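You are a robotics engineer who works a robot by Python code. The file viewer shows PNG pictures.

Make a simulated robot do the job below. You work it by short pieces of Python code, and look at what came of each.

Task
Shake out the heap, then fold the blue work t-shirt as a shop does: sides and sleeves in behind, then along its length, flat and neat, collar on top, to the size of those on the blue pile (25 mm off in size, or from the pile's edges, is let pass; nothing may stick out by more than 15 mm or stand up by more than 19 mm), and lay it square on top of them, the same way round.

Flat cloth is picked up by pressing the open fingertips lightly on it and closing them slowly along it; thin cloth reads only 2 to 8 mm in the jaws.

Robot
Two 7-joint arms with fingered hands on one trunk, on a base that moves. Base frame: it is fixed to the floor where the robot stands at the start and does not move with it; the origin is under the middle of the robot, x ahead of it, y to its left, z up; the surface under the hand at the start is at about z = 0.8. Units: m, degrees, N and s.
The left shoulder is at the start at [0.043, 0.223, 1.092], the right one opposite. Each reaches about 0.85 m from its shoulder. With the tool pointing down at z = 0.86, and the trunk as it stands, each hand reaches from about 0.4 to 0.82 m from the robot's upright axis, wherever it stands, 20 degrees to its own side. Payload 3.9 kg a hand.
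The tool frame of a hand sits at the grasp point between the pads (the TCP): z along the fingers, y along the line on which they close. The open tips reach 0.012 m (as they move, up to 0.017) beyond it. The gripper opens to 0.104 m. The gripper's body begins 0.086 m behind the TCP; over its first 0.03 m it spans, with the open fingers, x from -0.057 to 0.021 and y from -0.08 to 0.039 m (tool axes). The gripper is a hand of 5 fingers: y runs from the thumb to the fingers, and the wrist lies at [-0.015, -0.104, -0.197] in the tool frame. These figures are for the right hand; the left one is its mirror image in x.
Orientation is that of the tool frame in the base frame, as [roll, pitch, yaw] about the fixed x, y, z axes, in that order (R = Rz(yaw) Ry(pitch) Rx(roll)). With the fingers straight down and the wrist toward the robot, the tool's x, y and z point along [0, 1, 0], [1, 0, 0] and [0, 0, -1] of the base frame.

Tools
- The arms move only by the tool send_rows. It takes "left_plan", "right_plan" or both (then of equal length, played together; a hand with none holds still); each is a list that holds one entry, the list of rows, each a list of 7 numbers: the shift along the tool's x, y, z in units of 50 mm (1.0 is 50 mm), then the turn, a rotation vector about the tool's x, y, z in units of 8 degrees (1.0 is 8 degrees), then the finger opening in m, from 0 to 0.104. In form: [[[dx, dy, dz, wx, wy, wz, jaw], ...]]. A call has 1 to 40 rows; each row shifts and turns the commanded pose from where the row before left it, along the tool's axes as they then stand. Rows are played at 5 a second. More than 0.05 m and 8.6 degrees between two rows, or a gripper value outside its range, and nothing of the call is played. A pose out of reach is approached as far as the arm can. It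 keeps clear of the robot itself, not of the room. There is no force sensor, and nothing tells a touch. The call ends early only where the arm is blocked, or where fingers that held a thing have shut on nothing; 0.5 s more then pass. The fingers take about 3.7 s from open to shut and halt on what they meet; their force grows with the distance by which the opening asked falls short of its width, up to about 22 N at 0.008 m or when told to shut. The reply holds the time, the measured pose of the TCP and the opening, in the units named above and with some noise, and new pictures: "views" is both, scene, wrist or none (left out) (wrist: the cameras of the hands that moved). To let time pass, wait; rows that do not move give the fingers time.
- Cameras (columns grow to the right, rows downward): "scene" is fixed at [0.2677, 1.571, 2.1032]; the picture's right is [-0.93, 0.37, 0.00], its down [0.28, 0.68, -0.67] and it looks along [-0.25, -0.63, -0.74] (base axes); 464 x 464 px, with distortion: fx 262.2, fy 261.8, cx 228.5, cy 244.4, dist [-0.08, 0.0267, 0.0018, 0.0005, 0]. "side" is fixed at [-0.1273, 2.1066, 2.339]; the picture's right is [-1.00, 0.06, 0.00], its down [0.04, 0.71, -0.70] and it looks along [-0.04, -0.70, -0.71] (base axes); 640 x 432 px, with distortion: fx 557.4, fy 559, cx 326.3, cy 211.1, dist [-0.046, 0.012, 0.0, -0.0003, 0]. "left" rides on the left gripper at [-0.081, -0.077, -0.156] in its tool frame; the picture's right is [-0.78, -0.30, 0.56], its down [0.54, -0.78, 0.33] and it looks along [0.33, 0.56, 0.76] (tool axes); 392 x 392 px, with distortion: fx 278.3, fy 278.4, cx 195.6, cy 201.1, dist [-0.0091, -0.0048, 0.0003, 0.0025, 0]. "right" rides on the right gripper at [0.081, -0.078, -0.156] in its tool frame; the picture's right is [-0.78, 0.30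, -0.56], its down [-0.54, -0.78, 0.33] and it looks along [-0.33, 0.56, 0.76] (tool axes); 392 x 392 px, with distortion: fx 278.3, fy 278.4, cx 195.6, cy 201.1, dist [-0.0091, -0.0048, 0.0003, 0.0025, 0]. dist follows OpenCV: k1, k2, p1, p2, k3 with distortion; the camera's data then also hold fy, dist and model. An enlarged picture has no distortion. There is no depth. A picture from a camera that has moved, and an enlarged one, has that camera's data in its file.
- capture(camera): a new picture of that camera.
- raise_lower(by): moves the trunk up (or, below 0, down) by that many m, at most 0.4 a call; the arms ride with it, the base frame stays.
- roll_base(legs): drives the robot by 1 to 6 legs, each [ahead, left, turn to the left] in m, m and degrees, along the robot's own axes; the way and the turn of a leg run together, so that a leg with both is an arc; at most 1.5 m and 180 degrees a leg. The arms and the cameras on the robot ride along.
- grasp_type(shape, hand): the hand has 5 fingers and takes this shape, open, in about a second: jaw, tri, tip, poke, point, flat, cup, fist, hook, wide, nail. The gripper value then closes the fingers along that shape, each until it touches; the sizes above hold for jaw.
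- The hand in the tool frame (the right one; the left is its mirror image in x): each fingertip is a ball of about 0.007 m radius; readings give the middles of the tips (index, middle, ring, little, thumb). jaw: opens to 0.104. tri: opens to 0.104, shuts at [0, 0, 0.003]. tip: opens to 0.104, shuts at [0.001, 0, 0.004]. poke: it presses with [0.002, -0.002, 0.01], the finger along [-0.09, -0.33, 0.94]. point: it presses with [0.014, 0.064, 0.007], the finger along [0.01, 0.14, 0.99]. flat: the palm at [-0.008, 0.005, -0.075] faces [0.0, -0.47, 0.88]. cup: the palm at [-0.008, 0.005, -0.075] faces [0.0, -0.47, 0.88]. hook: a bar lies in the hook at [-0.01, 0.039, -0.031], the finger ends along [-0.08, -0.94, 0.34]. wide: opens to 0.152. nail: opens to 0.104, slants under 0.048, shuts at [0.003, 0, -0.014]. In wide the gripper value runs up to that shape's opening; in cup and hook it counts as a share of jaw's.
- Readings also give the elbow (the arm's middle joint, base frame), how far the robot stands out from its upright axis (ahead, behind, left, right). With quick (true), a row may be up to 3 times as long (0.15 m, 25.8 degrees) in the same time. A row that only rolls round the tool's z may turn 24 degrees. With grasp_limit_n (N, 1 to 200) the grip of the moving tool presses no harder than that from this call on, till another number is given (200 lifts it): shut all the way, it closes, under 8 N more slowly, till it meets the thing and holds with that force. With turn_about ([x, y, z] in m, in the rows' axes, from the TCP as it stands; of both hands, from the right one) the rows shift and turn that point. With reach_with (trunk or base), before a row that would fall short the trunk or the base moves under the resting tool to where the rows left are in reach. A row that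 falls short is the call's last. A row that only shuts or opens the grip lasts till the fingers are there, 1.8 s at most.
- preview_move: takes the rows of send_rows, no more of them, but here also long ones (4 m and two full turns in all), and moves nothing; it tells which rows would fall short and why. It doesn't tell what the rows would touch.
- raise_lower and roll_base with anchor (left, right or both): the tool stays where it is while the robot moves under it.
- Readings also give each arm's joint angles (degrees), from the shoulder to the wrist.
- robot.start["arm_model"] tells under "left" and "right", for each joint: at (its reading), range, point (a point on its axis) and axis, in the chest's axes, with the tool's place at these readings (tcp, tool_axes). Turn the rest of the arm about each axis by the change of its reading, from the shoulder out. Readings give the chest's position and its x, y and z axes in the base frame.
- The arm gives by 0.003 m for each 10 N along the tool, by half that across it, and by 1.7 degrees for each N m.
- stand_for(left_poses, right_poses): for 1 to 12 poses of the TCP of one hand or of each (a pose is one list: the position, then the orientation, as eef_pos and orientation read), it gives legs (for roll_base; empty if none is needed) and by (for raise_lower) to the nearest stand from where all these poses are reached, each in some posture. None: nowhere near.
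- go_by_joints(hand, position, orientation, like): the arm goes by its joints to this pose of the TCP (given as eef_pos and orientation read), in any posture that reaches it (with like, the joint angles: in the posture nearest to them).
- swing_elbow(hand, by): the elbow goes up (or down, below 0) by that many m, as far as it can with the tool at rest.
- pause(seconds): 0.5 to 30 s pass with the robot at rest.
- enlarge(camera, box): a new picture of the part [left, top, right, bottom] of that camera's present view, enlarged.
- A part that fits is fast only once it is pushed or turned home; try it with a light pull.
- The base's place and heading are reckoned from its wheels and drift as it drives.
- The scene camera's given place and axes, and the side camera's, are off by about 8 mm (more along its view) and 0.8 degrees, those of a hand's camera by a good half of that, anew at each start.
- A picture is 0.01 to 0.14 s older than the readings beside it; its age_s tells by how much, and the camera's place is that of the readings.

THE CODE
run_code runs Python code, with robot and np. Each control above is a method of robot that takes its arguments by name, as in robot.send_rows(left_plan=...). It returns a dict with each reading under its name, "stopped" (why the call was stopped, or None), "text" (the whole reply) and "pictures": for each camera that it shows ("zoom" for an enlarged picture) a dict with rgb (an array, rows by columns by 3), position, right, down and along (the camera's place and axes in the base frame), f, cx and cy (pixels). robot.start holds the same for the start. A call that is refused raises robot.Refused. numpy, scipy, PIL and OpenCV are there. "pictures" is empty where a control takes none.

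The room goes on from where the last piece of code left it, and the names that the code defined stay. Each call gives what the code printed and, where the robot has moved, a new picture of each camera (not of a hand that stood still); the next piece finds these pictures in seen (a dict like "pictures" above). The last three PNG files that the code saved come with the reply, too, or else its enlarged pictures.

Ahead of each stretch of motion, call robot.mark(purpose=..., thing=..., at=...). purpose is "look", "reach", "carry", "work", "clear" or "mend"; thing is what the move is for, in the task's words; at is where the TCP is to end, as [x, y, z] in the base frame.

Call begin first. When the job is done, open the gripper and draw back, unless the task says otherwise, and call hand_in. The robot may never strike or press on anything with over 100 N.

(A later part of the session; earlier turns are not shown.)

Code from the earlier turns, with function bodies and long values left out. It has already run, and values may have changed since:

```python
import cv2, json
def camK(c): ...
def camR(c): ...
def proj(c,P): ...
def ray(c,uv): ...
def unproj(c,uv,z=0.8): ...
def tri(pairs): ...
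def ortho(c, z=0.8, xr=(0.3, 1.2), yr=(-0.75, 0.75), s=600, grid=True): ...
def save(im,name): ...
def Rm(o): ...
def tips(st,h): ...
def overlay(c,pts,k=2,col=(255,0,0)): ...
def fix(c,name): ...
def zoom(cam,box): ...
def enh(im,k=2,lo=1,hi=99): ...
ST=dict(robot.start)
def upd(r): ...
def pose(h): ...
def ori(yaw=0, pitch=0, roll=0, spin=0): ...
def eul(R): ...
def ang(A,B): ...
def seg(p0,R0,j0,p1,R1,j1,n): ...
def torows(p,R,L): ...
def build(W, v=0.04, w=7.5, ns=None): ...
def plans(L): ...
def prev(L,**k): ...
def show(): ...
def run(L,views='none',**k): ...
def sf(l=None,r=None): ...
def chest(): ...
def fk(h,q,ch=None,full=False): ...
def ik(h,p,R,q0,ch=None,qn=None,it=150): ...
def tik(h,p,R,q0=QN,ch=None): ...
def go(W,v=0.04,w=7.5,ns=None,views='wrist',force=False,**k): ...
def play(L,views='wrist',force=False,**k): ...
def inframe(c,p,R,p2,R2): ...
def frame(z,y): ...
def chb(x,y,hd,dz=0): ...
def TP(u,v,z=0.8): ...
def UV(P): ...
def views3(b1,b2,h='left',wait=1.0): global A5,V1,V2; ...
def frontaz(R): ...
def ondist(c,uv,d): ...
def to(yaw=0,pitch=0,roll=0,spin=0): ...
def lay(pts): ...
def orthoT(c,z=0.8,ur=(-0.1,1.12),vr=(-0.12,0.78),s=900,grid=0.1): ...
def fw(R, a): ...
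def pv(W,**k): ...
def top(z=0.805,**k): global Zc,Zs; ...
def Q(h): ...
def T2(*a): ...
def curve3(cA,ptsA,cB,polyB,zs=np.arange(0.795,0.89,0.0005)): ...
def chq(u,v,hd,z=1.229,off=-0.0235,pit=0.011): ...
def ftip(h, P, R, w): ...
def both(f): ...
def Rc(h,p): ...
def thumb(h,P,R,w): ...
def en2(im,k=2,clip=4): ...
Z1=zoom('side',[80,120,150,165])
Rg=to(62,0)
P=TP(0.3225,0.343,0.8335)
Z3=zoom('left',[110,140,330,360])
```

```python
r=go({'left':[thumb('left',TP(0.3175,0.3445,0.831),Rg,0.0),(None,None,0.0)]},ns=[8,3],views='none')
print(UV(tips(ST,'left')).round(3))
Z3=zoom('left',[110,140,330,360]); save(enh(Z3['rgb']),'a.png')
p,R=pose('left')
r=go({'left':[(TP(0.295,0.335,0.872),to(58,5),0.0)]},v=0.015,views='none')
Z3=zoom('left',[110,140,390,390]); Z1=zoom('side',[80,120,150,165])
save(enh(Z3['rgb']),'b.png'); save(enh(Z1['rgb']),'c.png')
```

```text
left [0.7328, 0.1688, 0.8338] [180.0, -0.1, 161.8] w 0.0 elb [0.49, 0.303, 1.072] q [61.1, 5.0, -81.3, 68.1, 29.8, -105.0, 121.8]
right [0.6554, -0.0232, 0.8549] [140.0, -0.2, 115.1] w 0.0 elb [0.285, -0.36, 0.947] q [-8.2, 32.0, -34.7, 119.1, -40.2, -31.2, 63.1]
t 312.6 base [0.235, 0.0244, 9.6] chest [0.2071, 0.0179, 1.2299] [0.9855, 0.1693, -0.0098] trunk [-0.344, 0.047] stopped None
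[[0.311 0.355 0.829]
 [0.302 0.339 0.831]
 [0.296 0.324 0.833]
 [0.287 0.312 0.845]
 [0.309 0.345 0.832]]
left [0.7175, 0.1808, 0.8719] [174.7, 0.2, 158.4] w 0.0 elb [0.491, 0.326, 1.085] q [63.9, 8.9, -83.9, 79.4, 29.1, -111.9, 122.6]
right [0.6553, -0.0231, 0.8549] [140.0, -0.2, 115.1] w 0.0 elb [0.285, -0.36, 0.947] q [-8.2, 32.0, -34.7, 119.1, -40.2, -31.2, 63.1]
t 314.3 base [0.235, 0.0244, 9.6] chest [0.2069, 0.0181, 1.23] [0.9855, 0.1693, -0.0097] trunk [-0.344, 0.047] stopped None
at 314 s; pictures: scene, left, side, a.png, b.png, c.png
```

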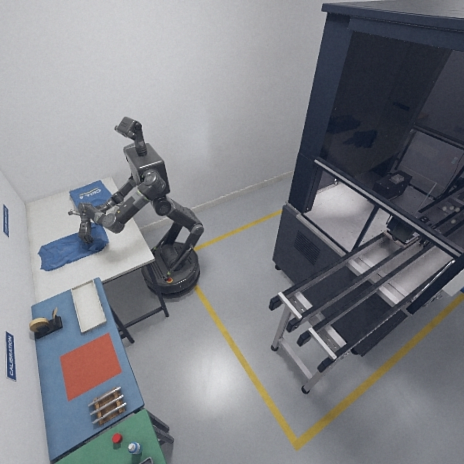

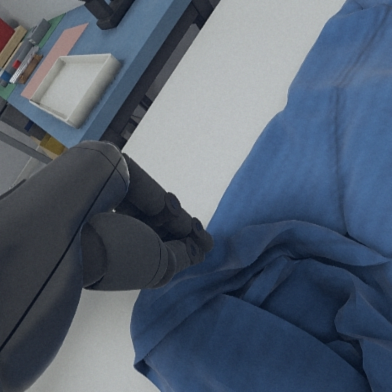

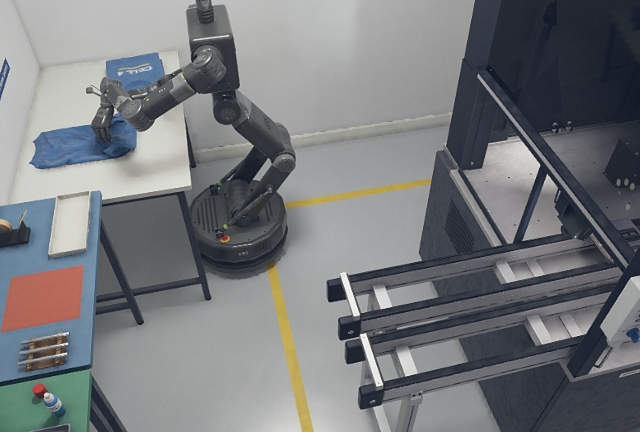

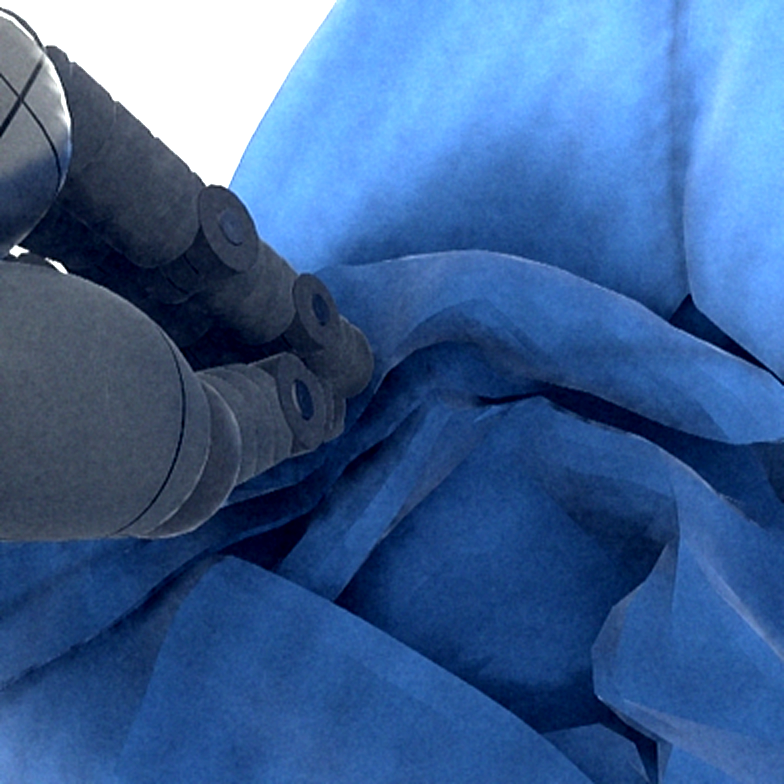

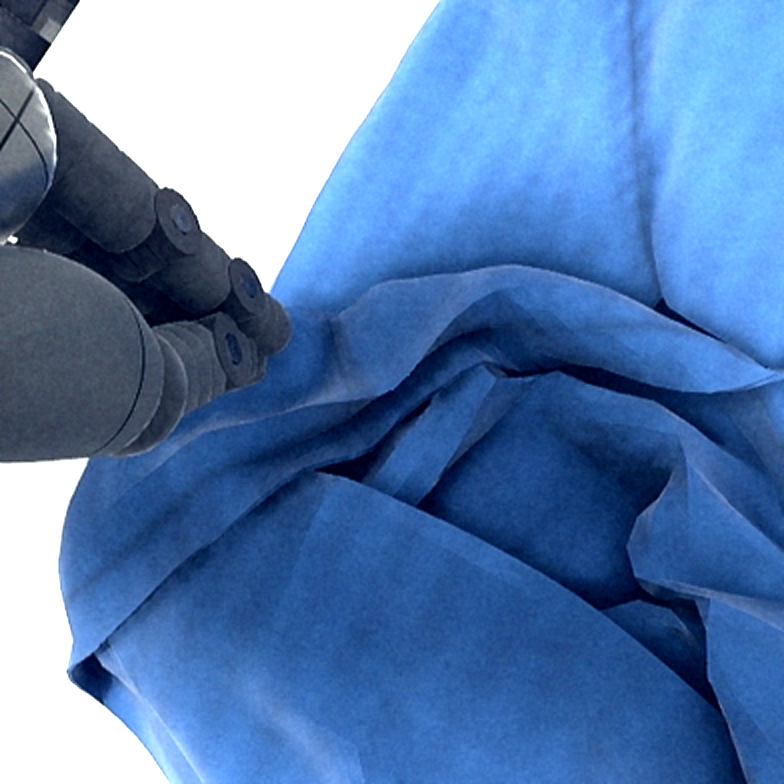

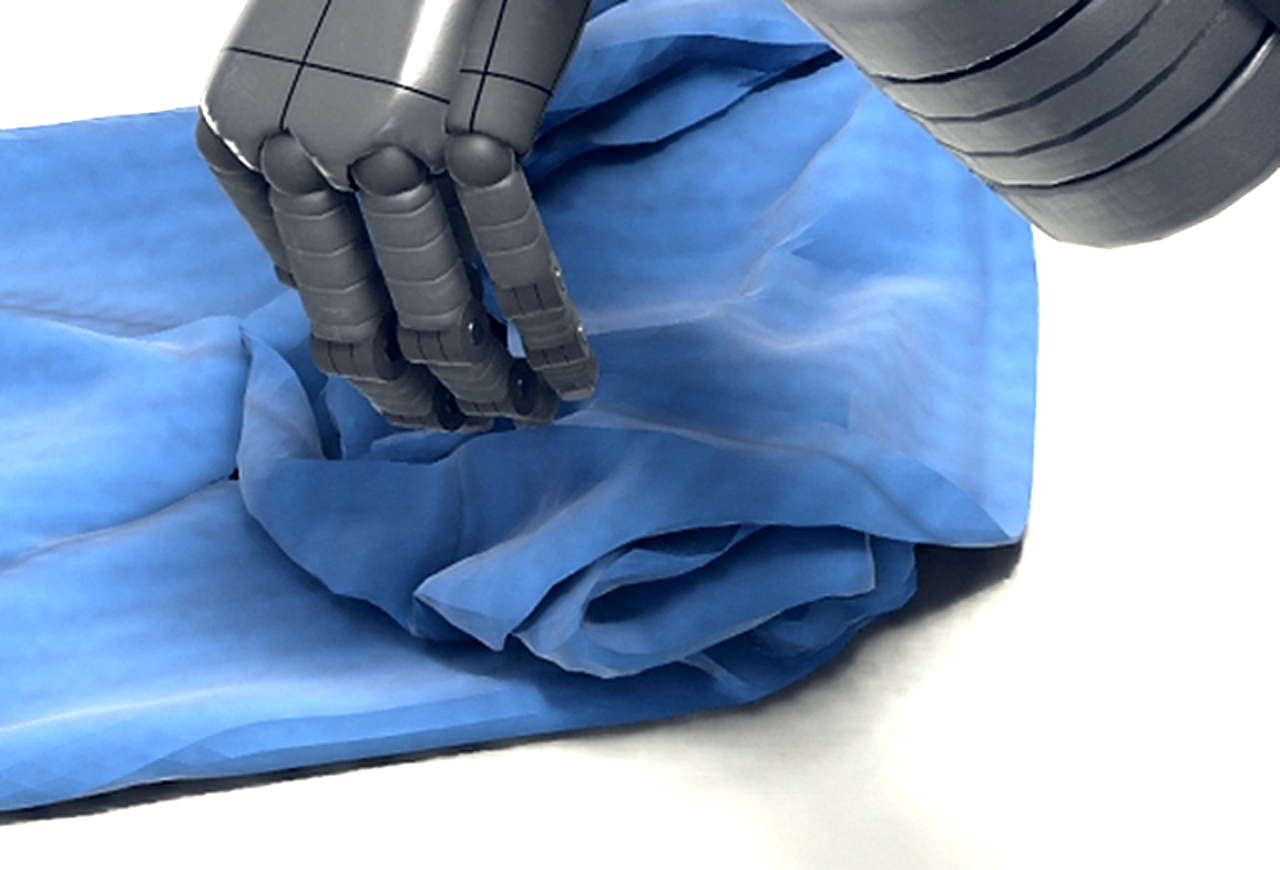

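```python
save(en2(Z3['rgb']),'a.png')
for a,b in (((460,447),(350,400)),((432,462),(392,390)),((243,330),(775,375)),((570,420),(215,425)),((415,598),(335,322))):
    T2((Z1,a),(Z3,b))
im=enh(Z1['rgb']).copy()
for px,col in (((350,400),(255,0,0)),((392,390),(0,255,0)),((380,425),(255,255,0)),((320,470),(255,0,255)),((490,365),(0,255,255))):
    for z in np.arange(0.80,0.871,0.01):
        q=proj(Z1,unproj(Z3,np.array([px])/2,z))[0]*2
        cv2.circle(im,tuple(int(x) for x in q),3,col,-1); cv2.putText(im,'%d'%round((z-0.8)*100),(int(q[0])+4,int(q[1])),0,0.4,col,1)
save(im,'b.png')
Z2=zoom('scene',[65,225,115,275]); save(enh(Z2['rgb']),'c.png')
```

```text
[0.307 0.337 0.839] [array([-0.2,  0.5]), array([-0.2,  0.6])]
[0.312 0.345 0.832] [array([0.3, 0.4]), array([-0.1,  0.1])]
[0.382 0.393 0.828] [array([2. , 0.3]), array([ 0.6, -1.6])]
[0.287 0.31  0.856] [array([-6.6,  2.7]), array([-2.5,  6.1])]
[0.276 0.352 0.819] [array([-0.6,  0.5]), array([-0.3,  0.7])]
at 315 s; pictures: a.png, b.png, c.png
```

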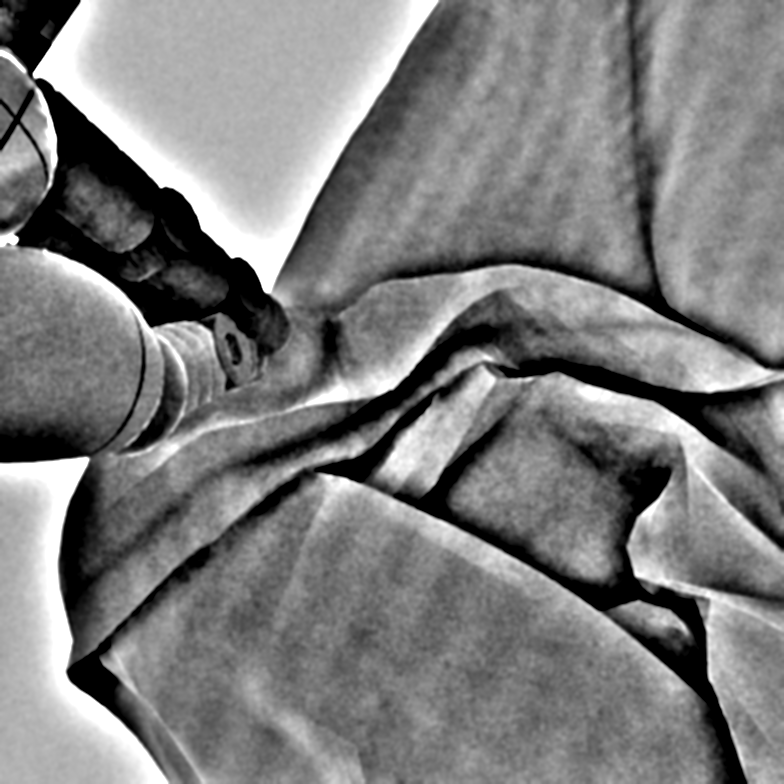

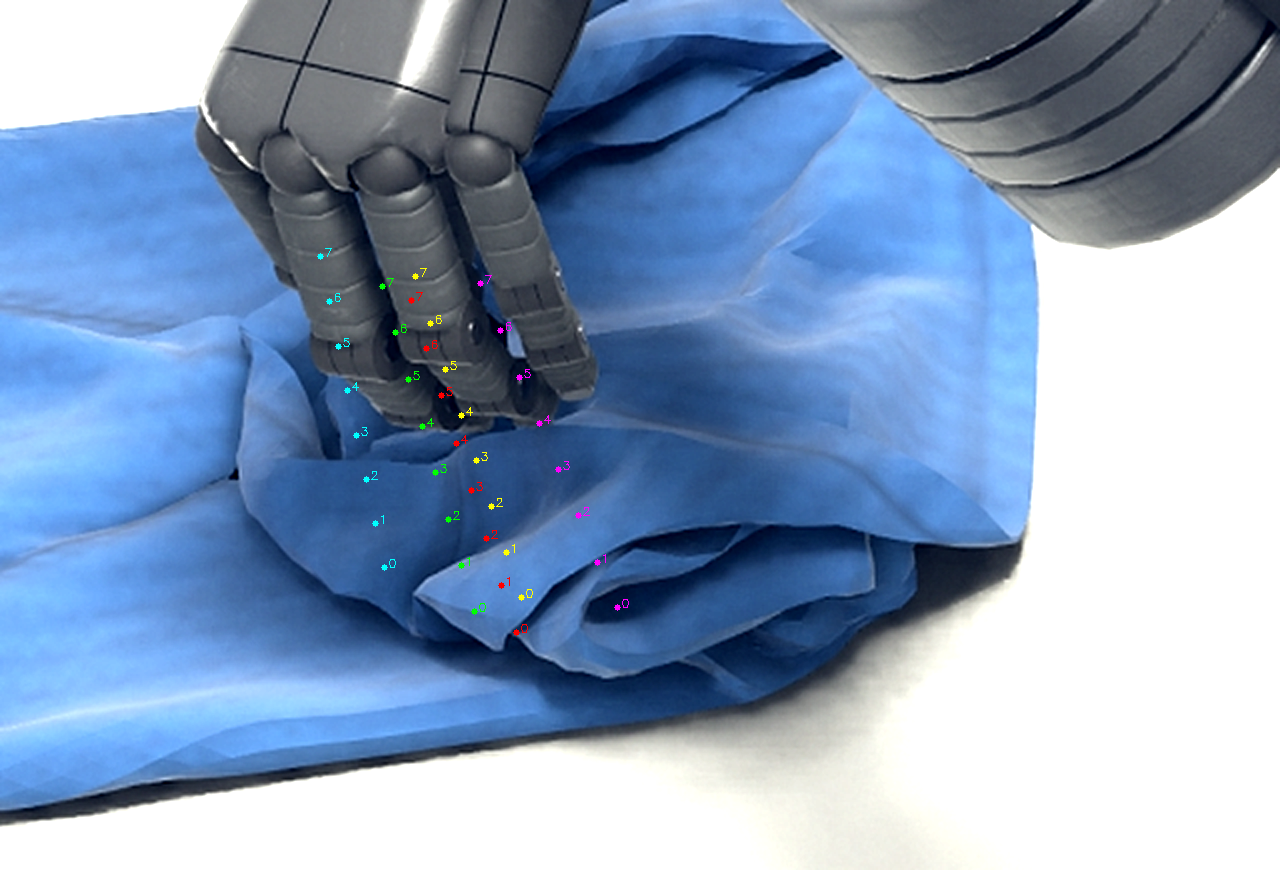

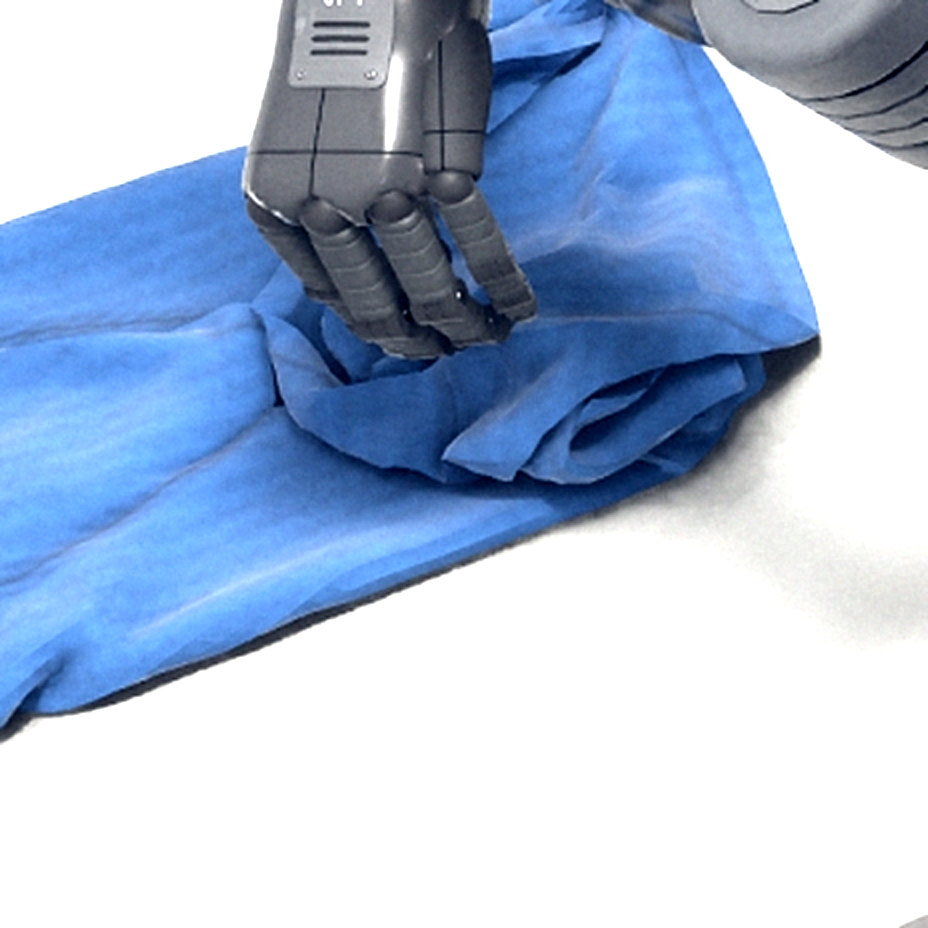

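```python
Rg=to(64,-4)
Pt=TP(0.3255,0.334,0.827)
r=go({'left':[thumb('left',Pt+[0,0,0.038],Rg,0.038),thumb('left',Pt,Rg,0.038)]},v=[0.02,0.013],ns=[7,None],views='none')
print(UV(tips(ST,'left')).round(3))
Z3=zoom('left',[110,140,330,360]); save(enh(Z3['rgb']),'a.png'); Z1=zoom('side',[80,120,150,165]); save(enh(Z1['rgb']),'b.png')
```

```text
left [0.7297, 0.1762, 0.8292] [-175.9, -0.3, 164.1] w 0.0357 elb [0.485, 0.314, 1.068] q [60.1, 7.0, -78.4, 68.7, 31.8, -104.0, 121.7]
right [0.6554, -0.0232, 0.8549] [140.0, -0.2, 115.1] w 0.0 elb [0.285, -0.36, 0.947] q [-8.2, 32.0, -34.7, 119.1, -40.2, -31.2, 63.1]
t 317.2 base [0.235, 0.0244, 9.6] chest [0.207, 0.0179, 1.23] [0.9855, 0.1693, -0.0097] trunk [-0.344, 0.047] stopped None
[[0.281 0.362 0.824]
 [0.273 0.347 0.823]
 [0.264 0.333 0.827]
 [0.256 0.321 0.84 ]
 [0.325 0.334 0.828]]
at 317 s; pictures: scene, left, side, a.png, b.png
```

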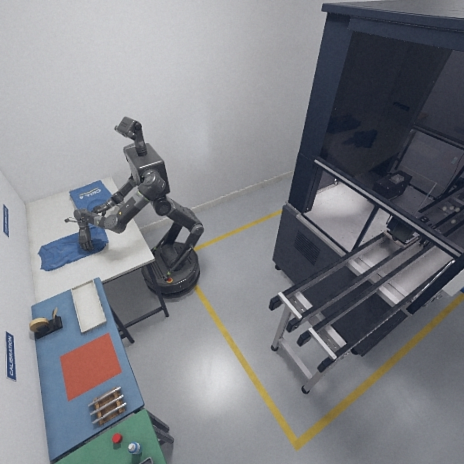

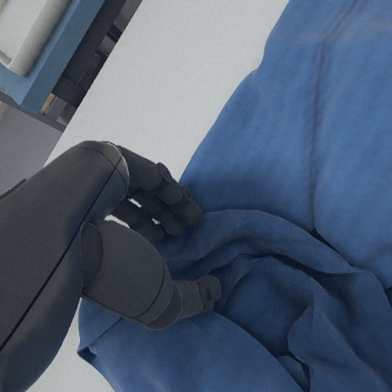

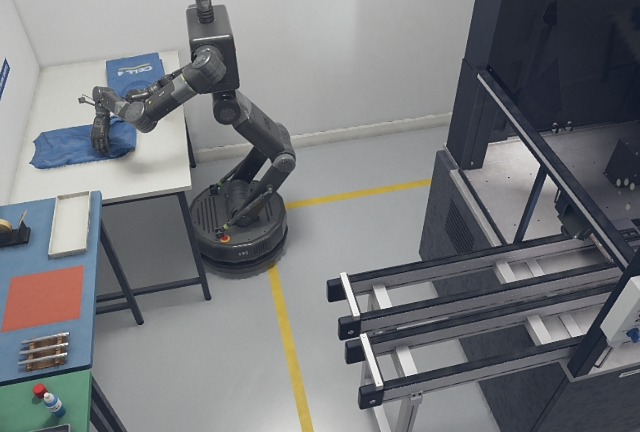

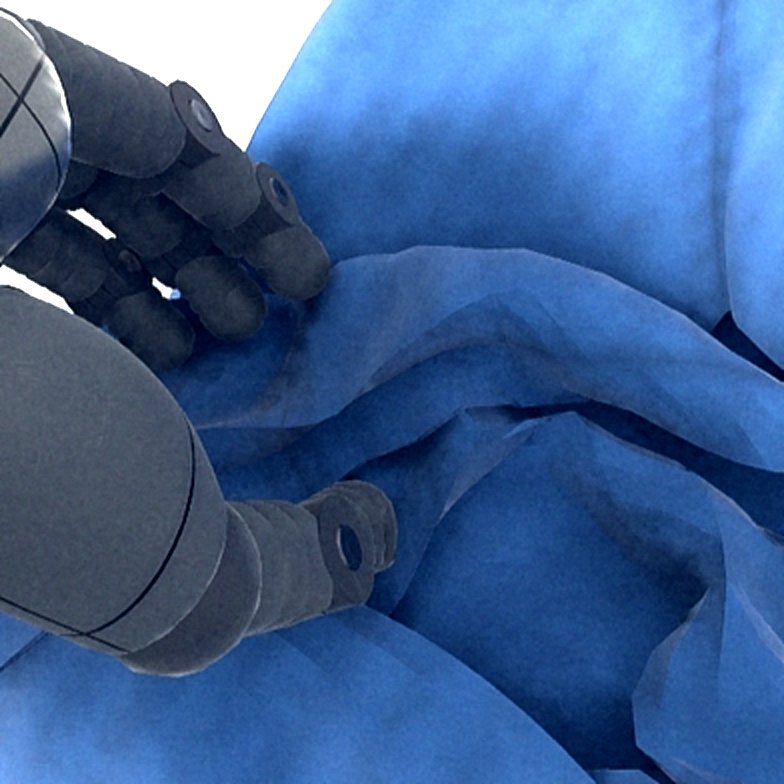

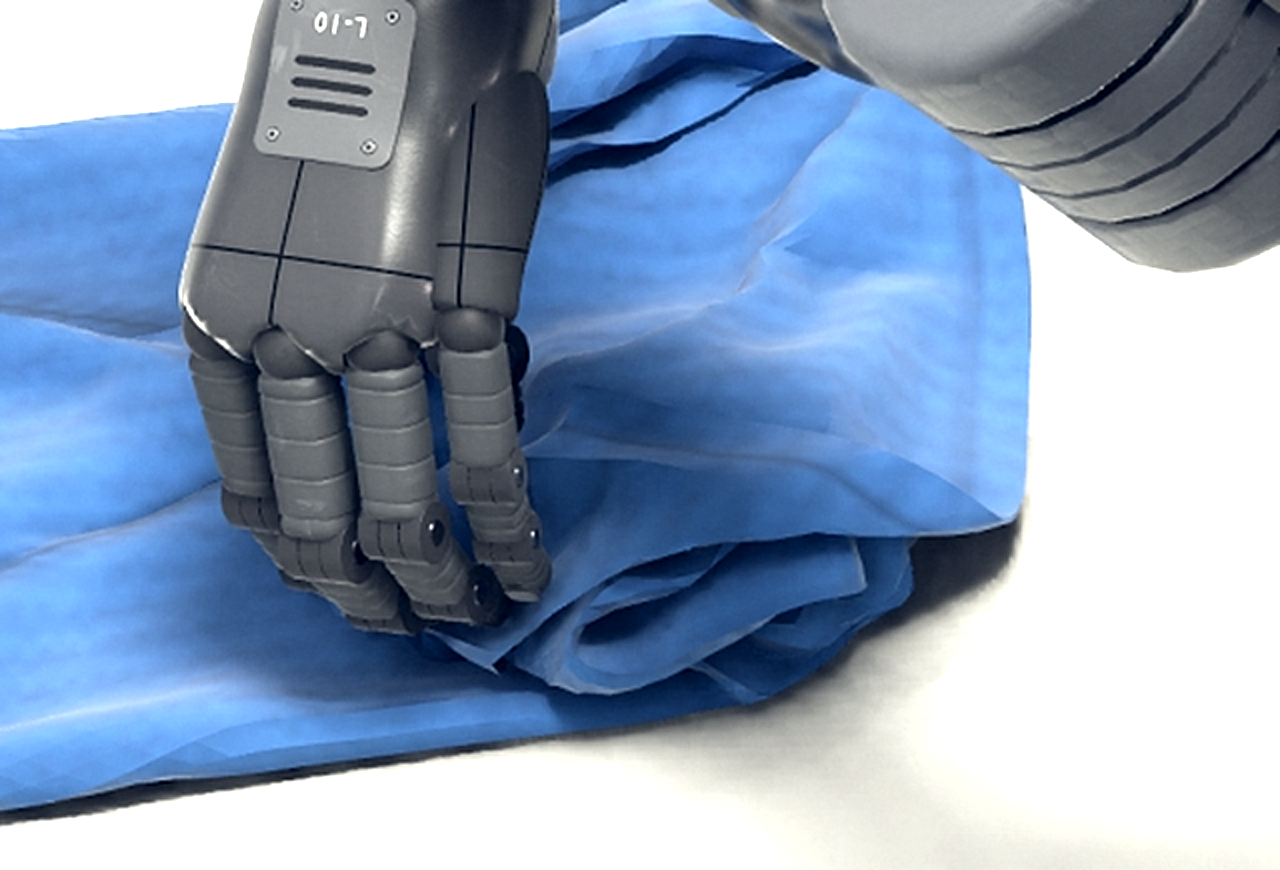

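```python
Rg=to(64,-2)
r=go({'left':[thumb('left',TP(0.3245,0.3345,0.8225),Rg,0.036),thumb('left',TP(0.315,0.339,0.8215),Rg,0.0),(None,None,0.0)]},ns=[2,9,3],views='none')
print(UV(tips(ST,'left')).round(3))
Z3=zoom('left',[110,140,330,360]); save(enh(Z3['rgb']),'a.png'); Z1=zoom('side',[80,120,150,165]); save(enh(Z1['rgb']),'b.png')
```

```text
left [0.7273, 0.1706, 0.8239] [-177.6, -0.2, 164.1] w 0.0036 elb [0.485, 0.306, 1.065] q [59.6, 5.6, -79.5, 67.9, 30.3, -104.5, 122.8]
right [0.6554, -0.0232, 0.8549] [140.0, -0.2, 115.1] w 0.0 elb [0.285, -0.36, 0.947] q [-8.2, 32.0, -34.7, 119.1, -40.2, -31.2, 63.1]
t 320.8 base [0.235, 0.0244, 9.6] chest [0.207, 0.018, 1.23] [0.9855, 0.1693, -0.0097] trunk [-0.344, 0.047] stopped None
[[0.299 0.353 0.819]
 [0.296 0.335 0.821]
 [0.289 0.32  0.822]
 [0.281 0.307 0.836]
 [0.308 0.344 0.824]]
at 321 s; pictures: scene, left, side, a.png, b.png
```

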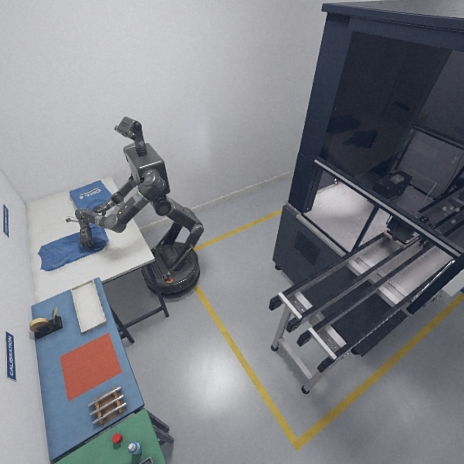

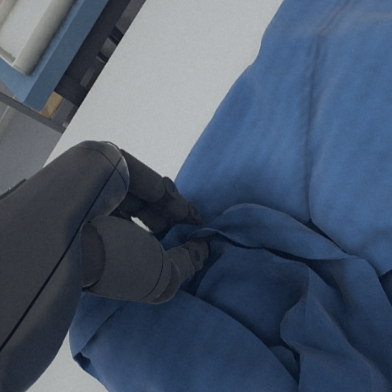

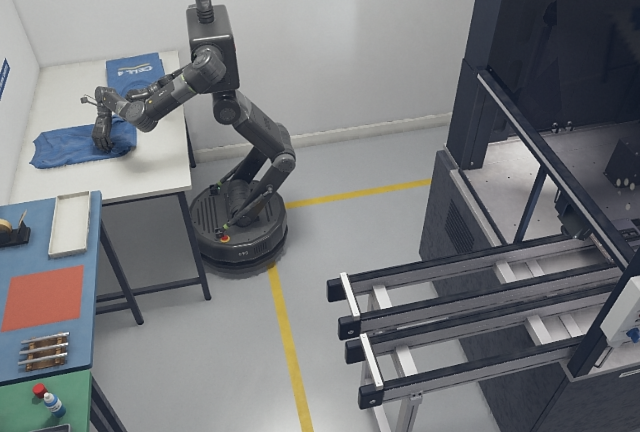

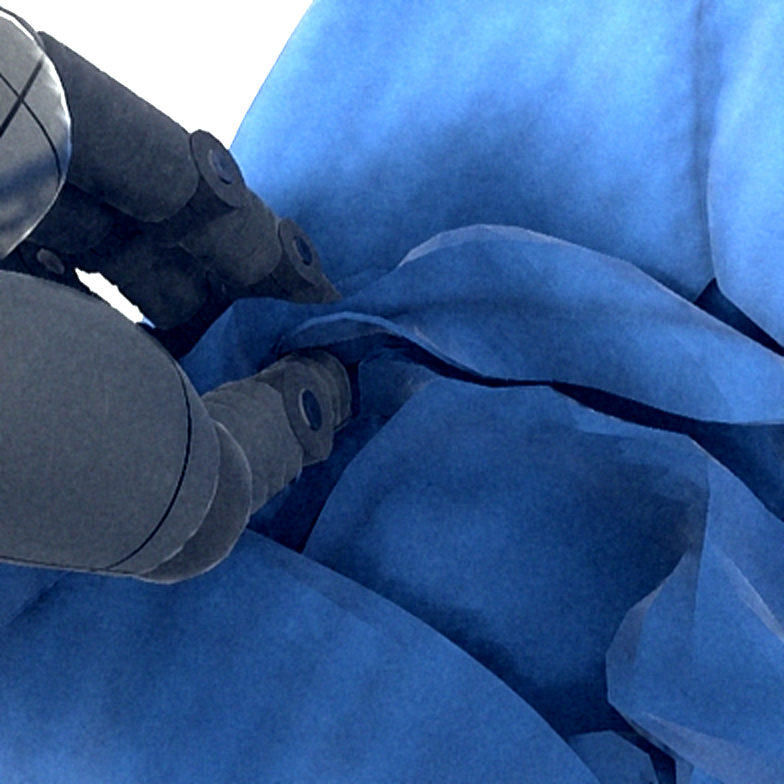

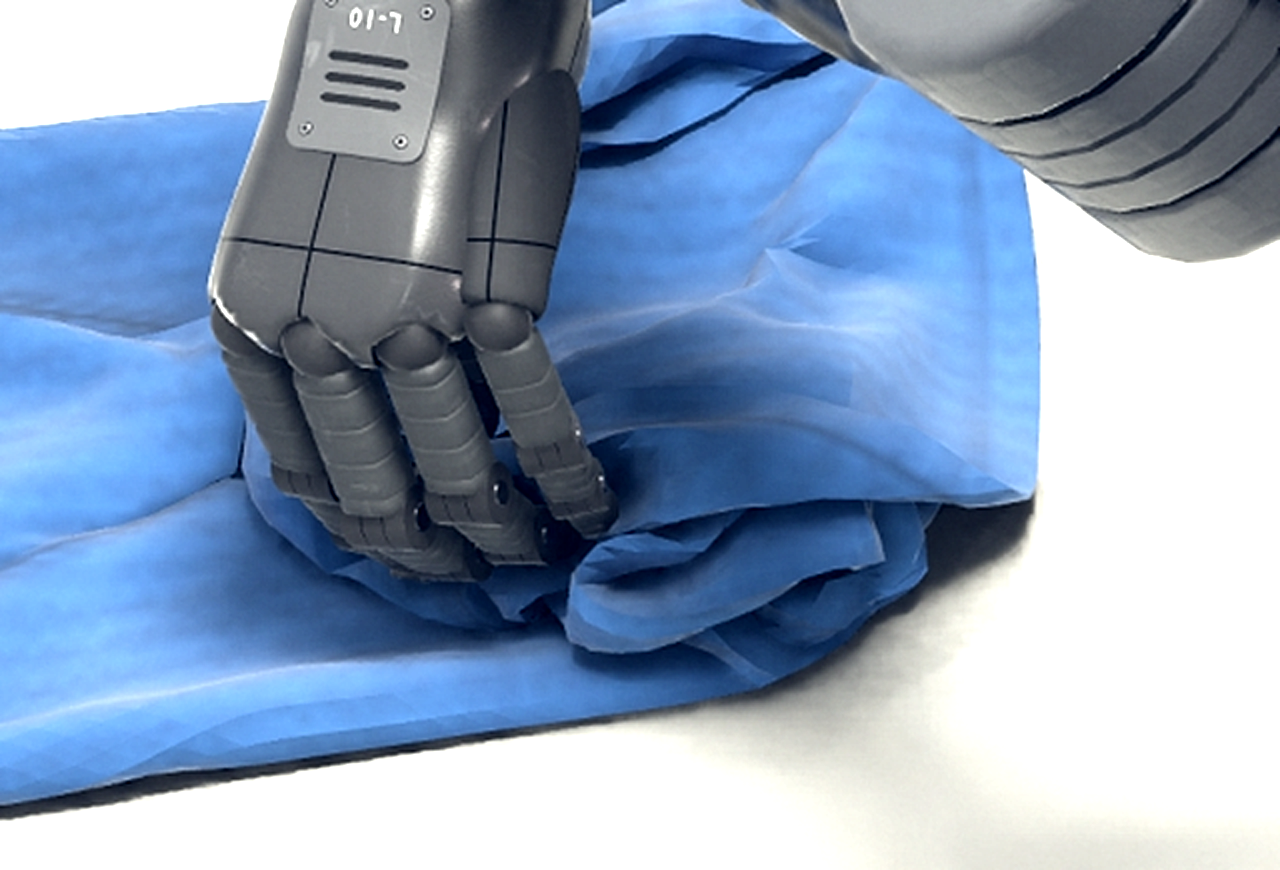

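```python
robot.mark(purpose='mend',thing='left hem corner of the blue work t-shirt',at=list(map(float,TP(0.26,0.29,0.895))))
r=go({'left':[(TP(0.295,0.335,0.86),to(60,0),0.0),(TP(0.26,0.29,0.895),to(48,0),0.0)]},v=0.02,views='none')
Z3=zoom('left',[110,140,390,390]); Z1=zoom('side',[70,110,170,175])
save(enh(Z3['rgb']),'b.png'); save(enh(Z1['rgb']),'c.png')
```

```text
left [0.6669, 0.2068, 0.8946] [179.4, 0.1, 148.0] w 0.0031 elb [0.462, 0.396, 1.088] q [62.6, 22.2, -81.7, 101.4, 31.5, -112.3, 117.8]
right [0.6553, -0.023, 0.8549] [140.0, -0.2, 115.1] w 0.0 elb [0.284, -0.36, 0.948] q [-8.3, 32.0, -34.7, 118.9, -40.4, -31.0, 63.2]
t 322.8 base [0.235, 0.0244, 9.6] chest [0.2068, 0.0183, 1.2308] [0.9855, 0.1693, -0.0094] trunk [-0.344, 0.047] stopped None
at 323 s; pictures: scene, left, side, b.png, c.png
```

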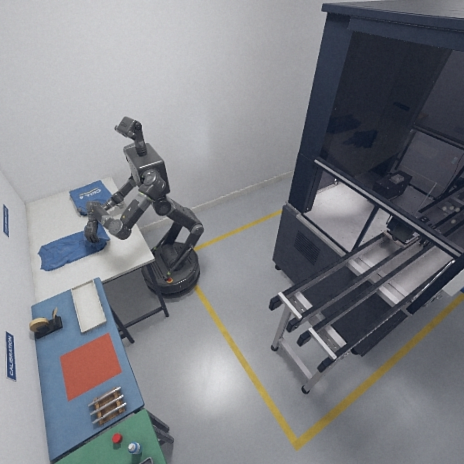

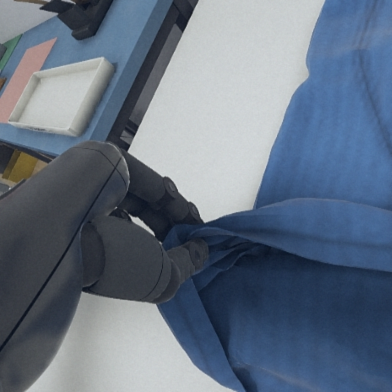

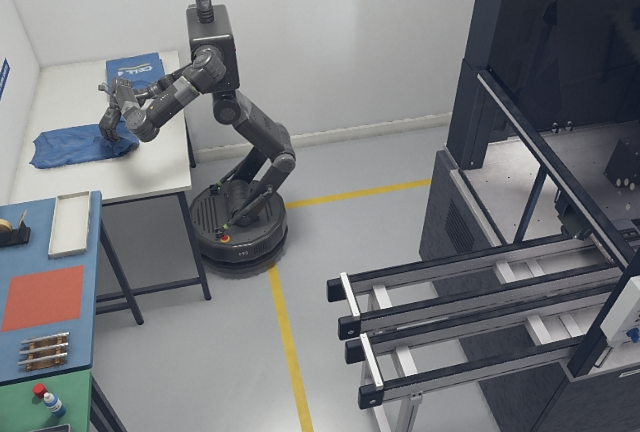

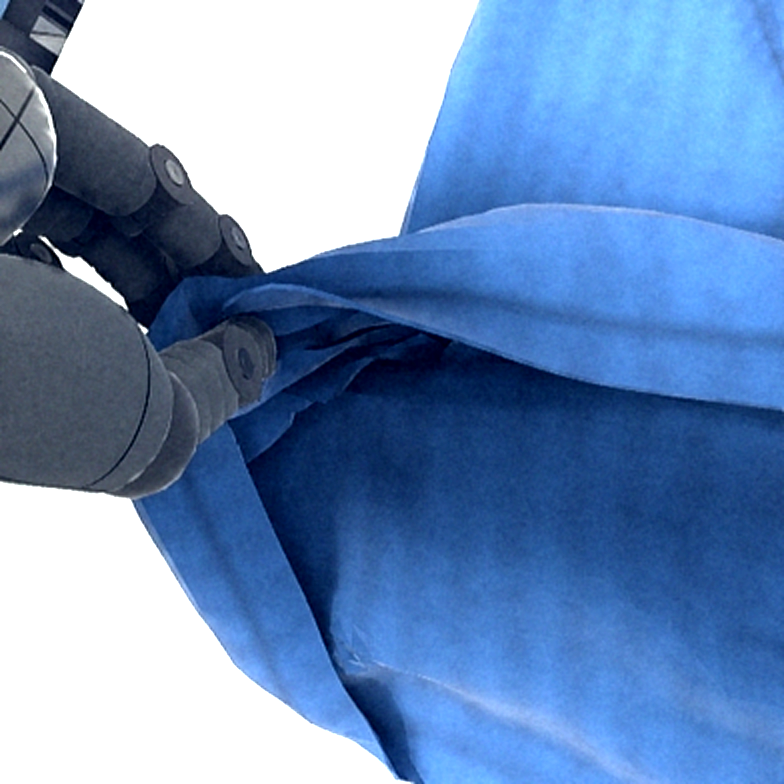

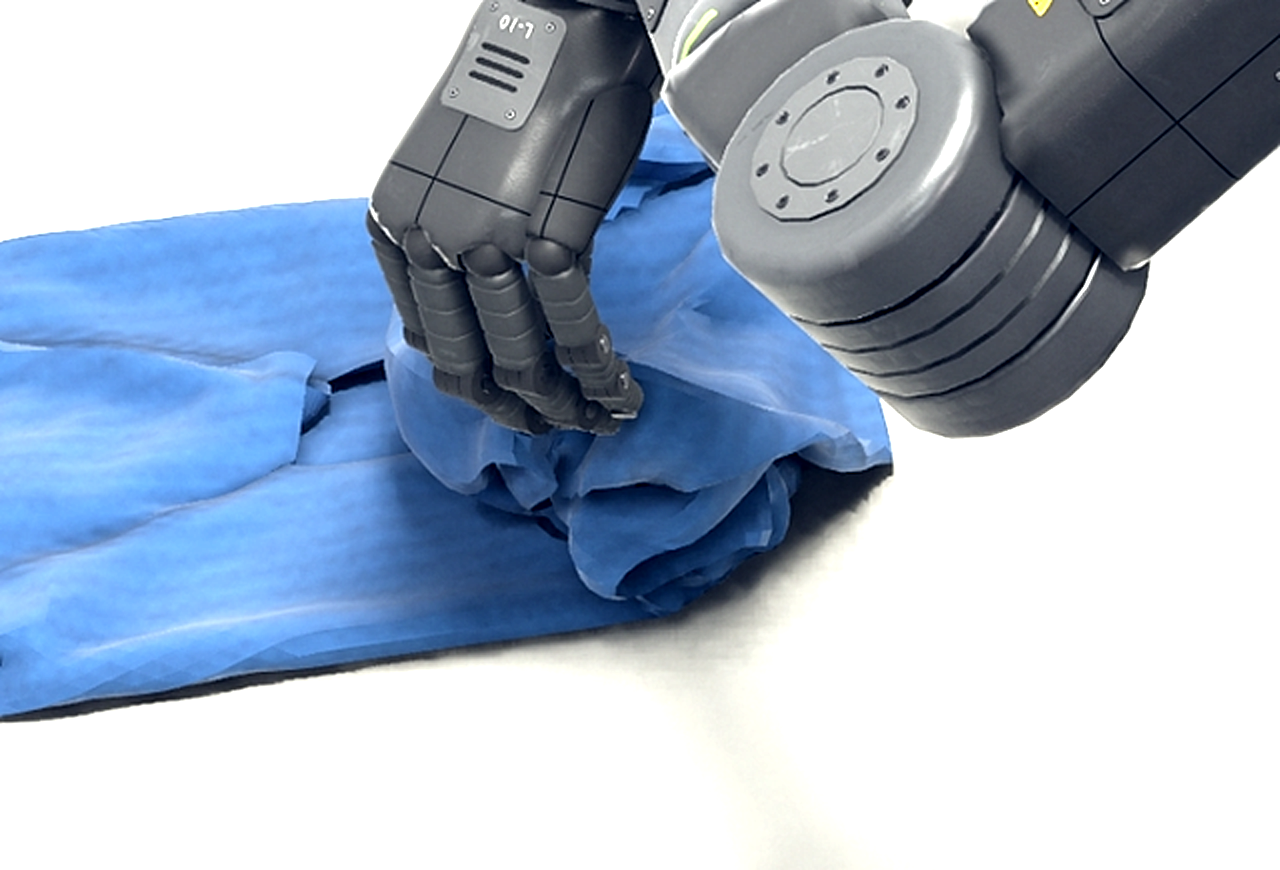

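```python
robot.mark(purpose='mend',thing='hem of the blue work t-shirt (draw it out flat)',at=list(map(float,TP(0.26,0.12,0.895))))
r=upd(robot.roll_base(legs=[[-0.165,0,0]])); show()
for h in ('left','right'): print(h,UV(pose(h)[0]).round(3))
top()
L=robot.capture(camera='left')['pictures']['left']; Rr=robot.capture(camera='right')['pictures']['right']
save(np.hstack([enh(L['rgb']),enh(Rr['rgb'])]),'c.png')
```

```text
left [0.5038, 0.1782, 0.8951] [179.5, 0.3, 148.0] w 0.0031 elb [0.3, 0.369, 1.088] q [62.6, 22.3, -81.5, 101.5, 31.5, -112.2, 117.8]
right [0.492, -0.0512, 0.8553] [139.9, -0.2, 115.0] w 0.0 elb [0.121, -0.388, 0.948] q [-8.3, 32.0, -34.7, 118.9, -40.4, -31.0, 63.2]
t 324.9 base [0.0726, -0.0033, 9.7] chest [0.0433, -0.0095, 1.2307] [0.9857, 0.1684, -0.0085] trunk [-0.345, 0.046] stopped None
left [[0.26  0.124 0.895]]
right [[0.483 0.072 0.855]]
at 325 s; pictures: scene, right, left, side, b.png, c.png
```

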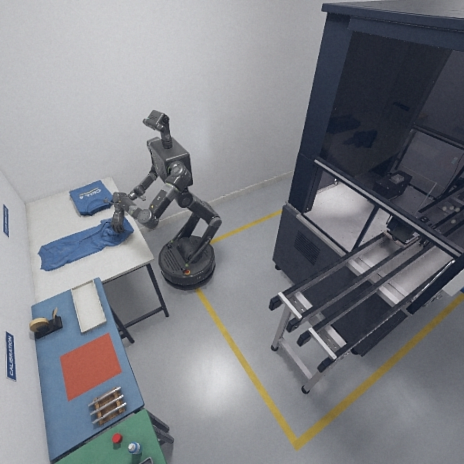

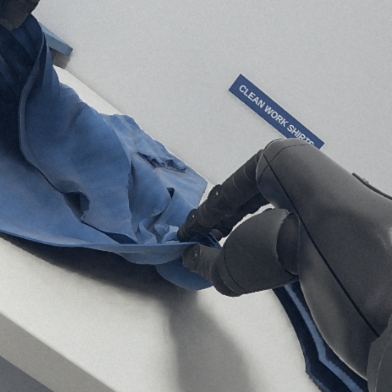

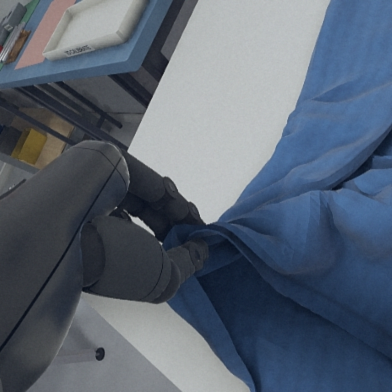

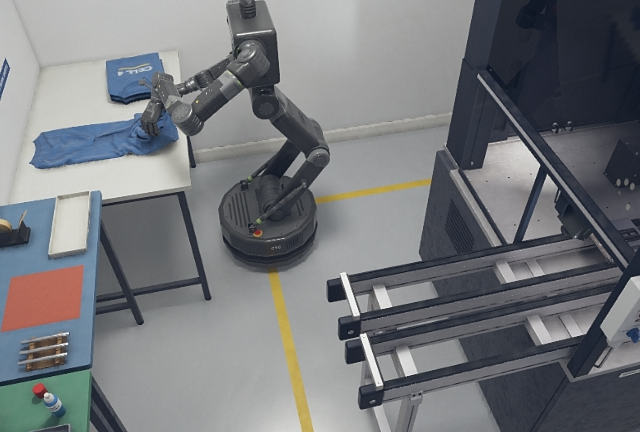

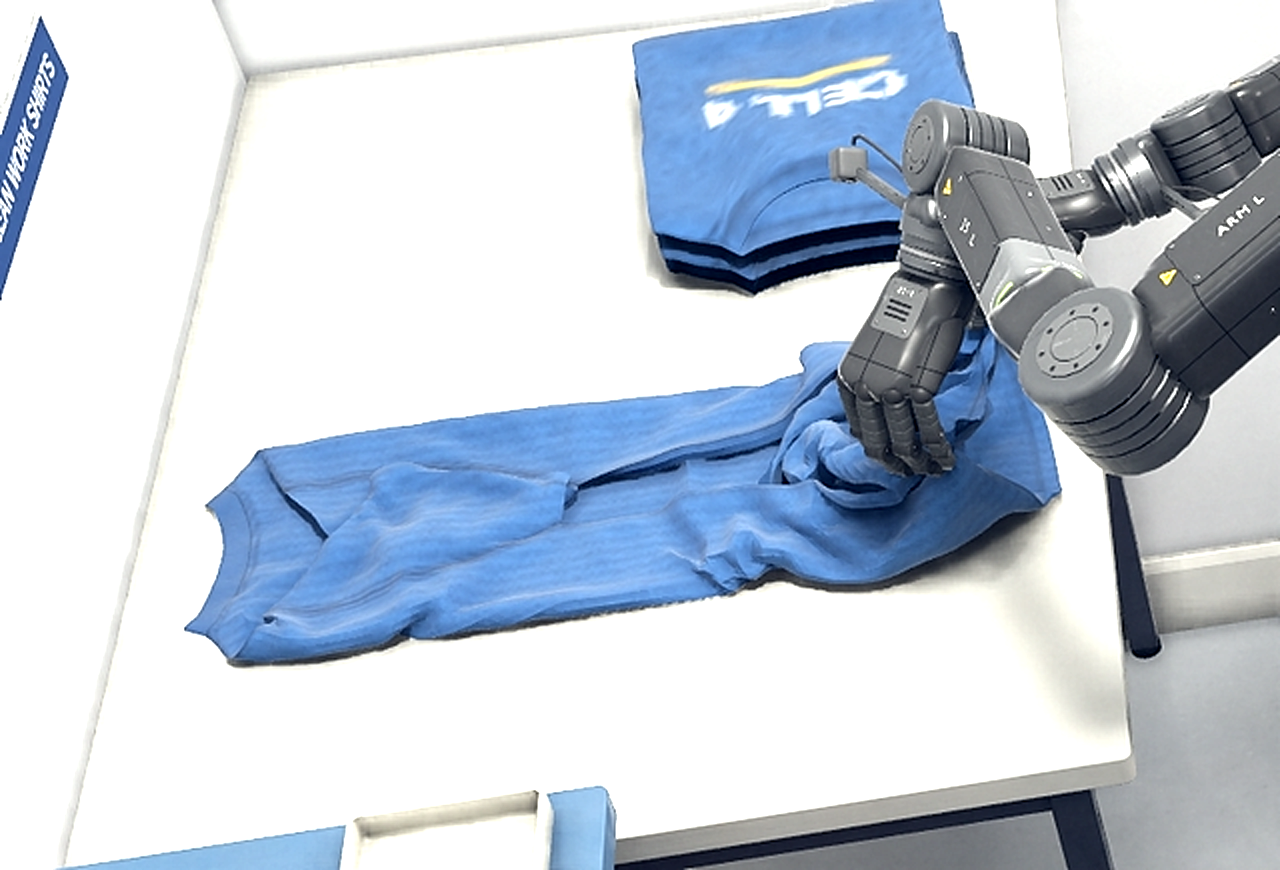

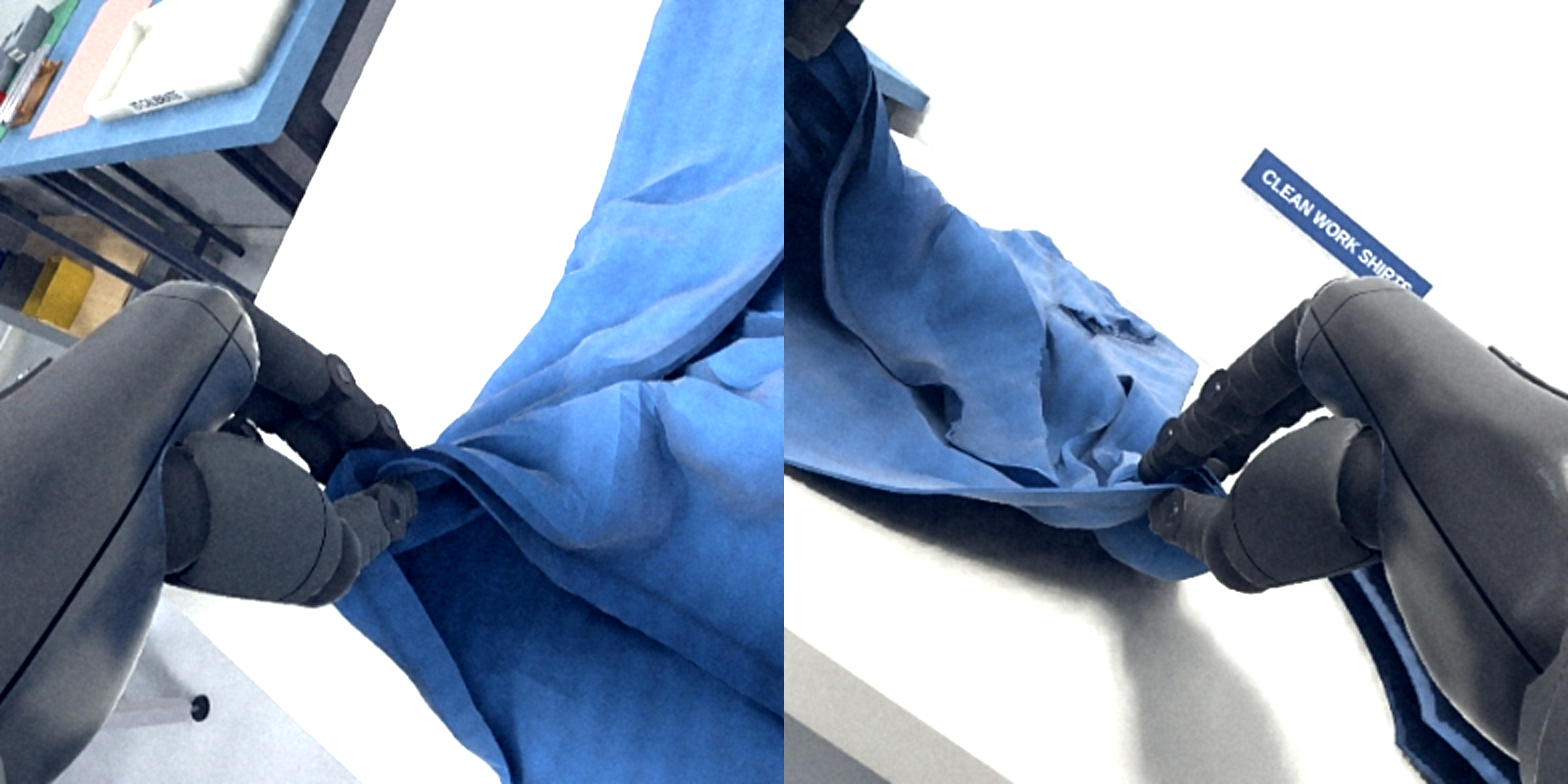

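```python
r=upd(robot.roll_base(legs=[[-0.072,0,0]]))
for h in ('left','right'): print(h,UV(pose(h)[0]).round(3))
p,R=pose('right')
r=go({'left':[(TP(0.175,0.058,0.872),to(42,15),0.0)],'right':[(TP(0.483,0.0,0.84),to(13,46),0.0)]},v=0.02,views='none')
top()
L=robot.capture(camera='left')['pictures']['left']; Rr=robot.capture(camera='right')['pictures']['right']
save(np.hstack([enh(L['rgb']),enh(Rr['rgb'])]),'c.png')
```

```text
left [[0.259 0.053 0.894]]
right [[0.483 0.001 0.855]]
left [0.4243, 0.2499, 0.872] [165.2, -0.2, 142.1] w 0.0031 elb [0.194, 0.409, 1.095] q [62.0, 33.3, -92.6, 108.4, 16.2, -107.2, 117.0]
right [0.4213, -0.0629, 0.8396] [134.1, 0.3, 113.2] w 0.0 elb [-0.003, -0.353, 0.93] q [-16.4, 20.8, -25.3, 112.9, -60.7, -17.7, 72.3]
t 329.4 base [-0.0043, -0.0162, 9.7] chest [-0.0266, -0.0208, 1.2311] [0.9857, 0.1684, -0.0089] trunk [-0.345, 0.046] stopped None
at 330 s; pictures: scene, right, left, side, b.png, c.png
```

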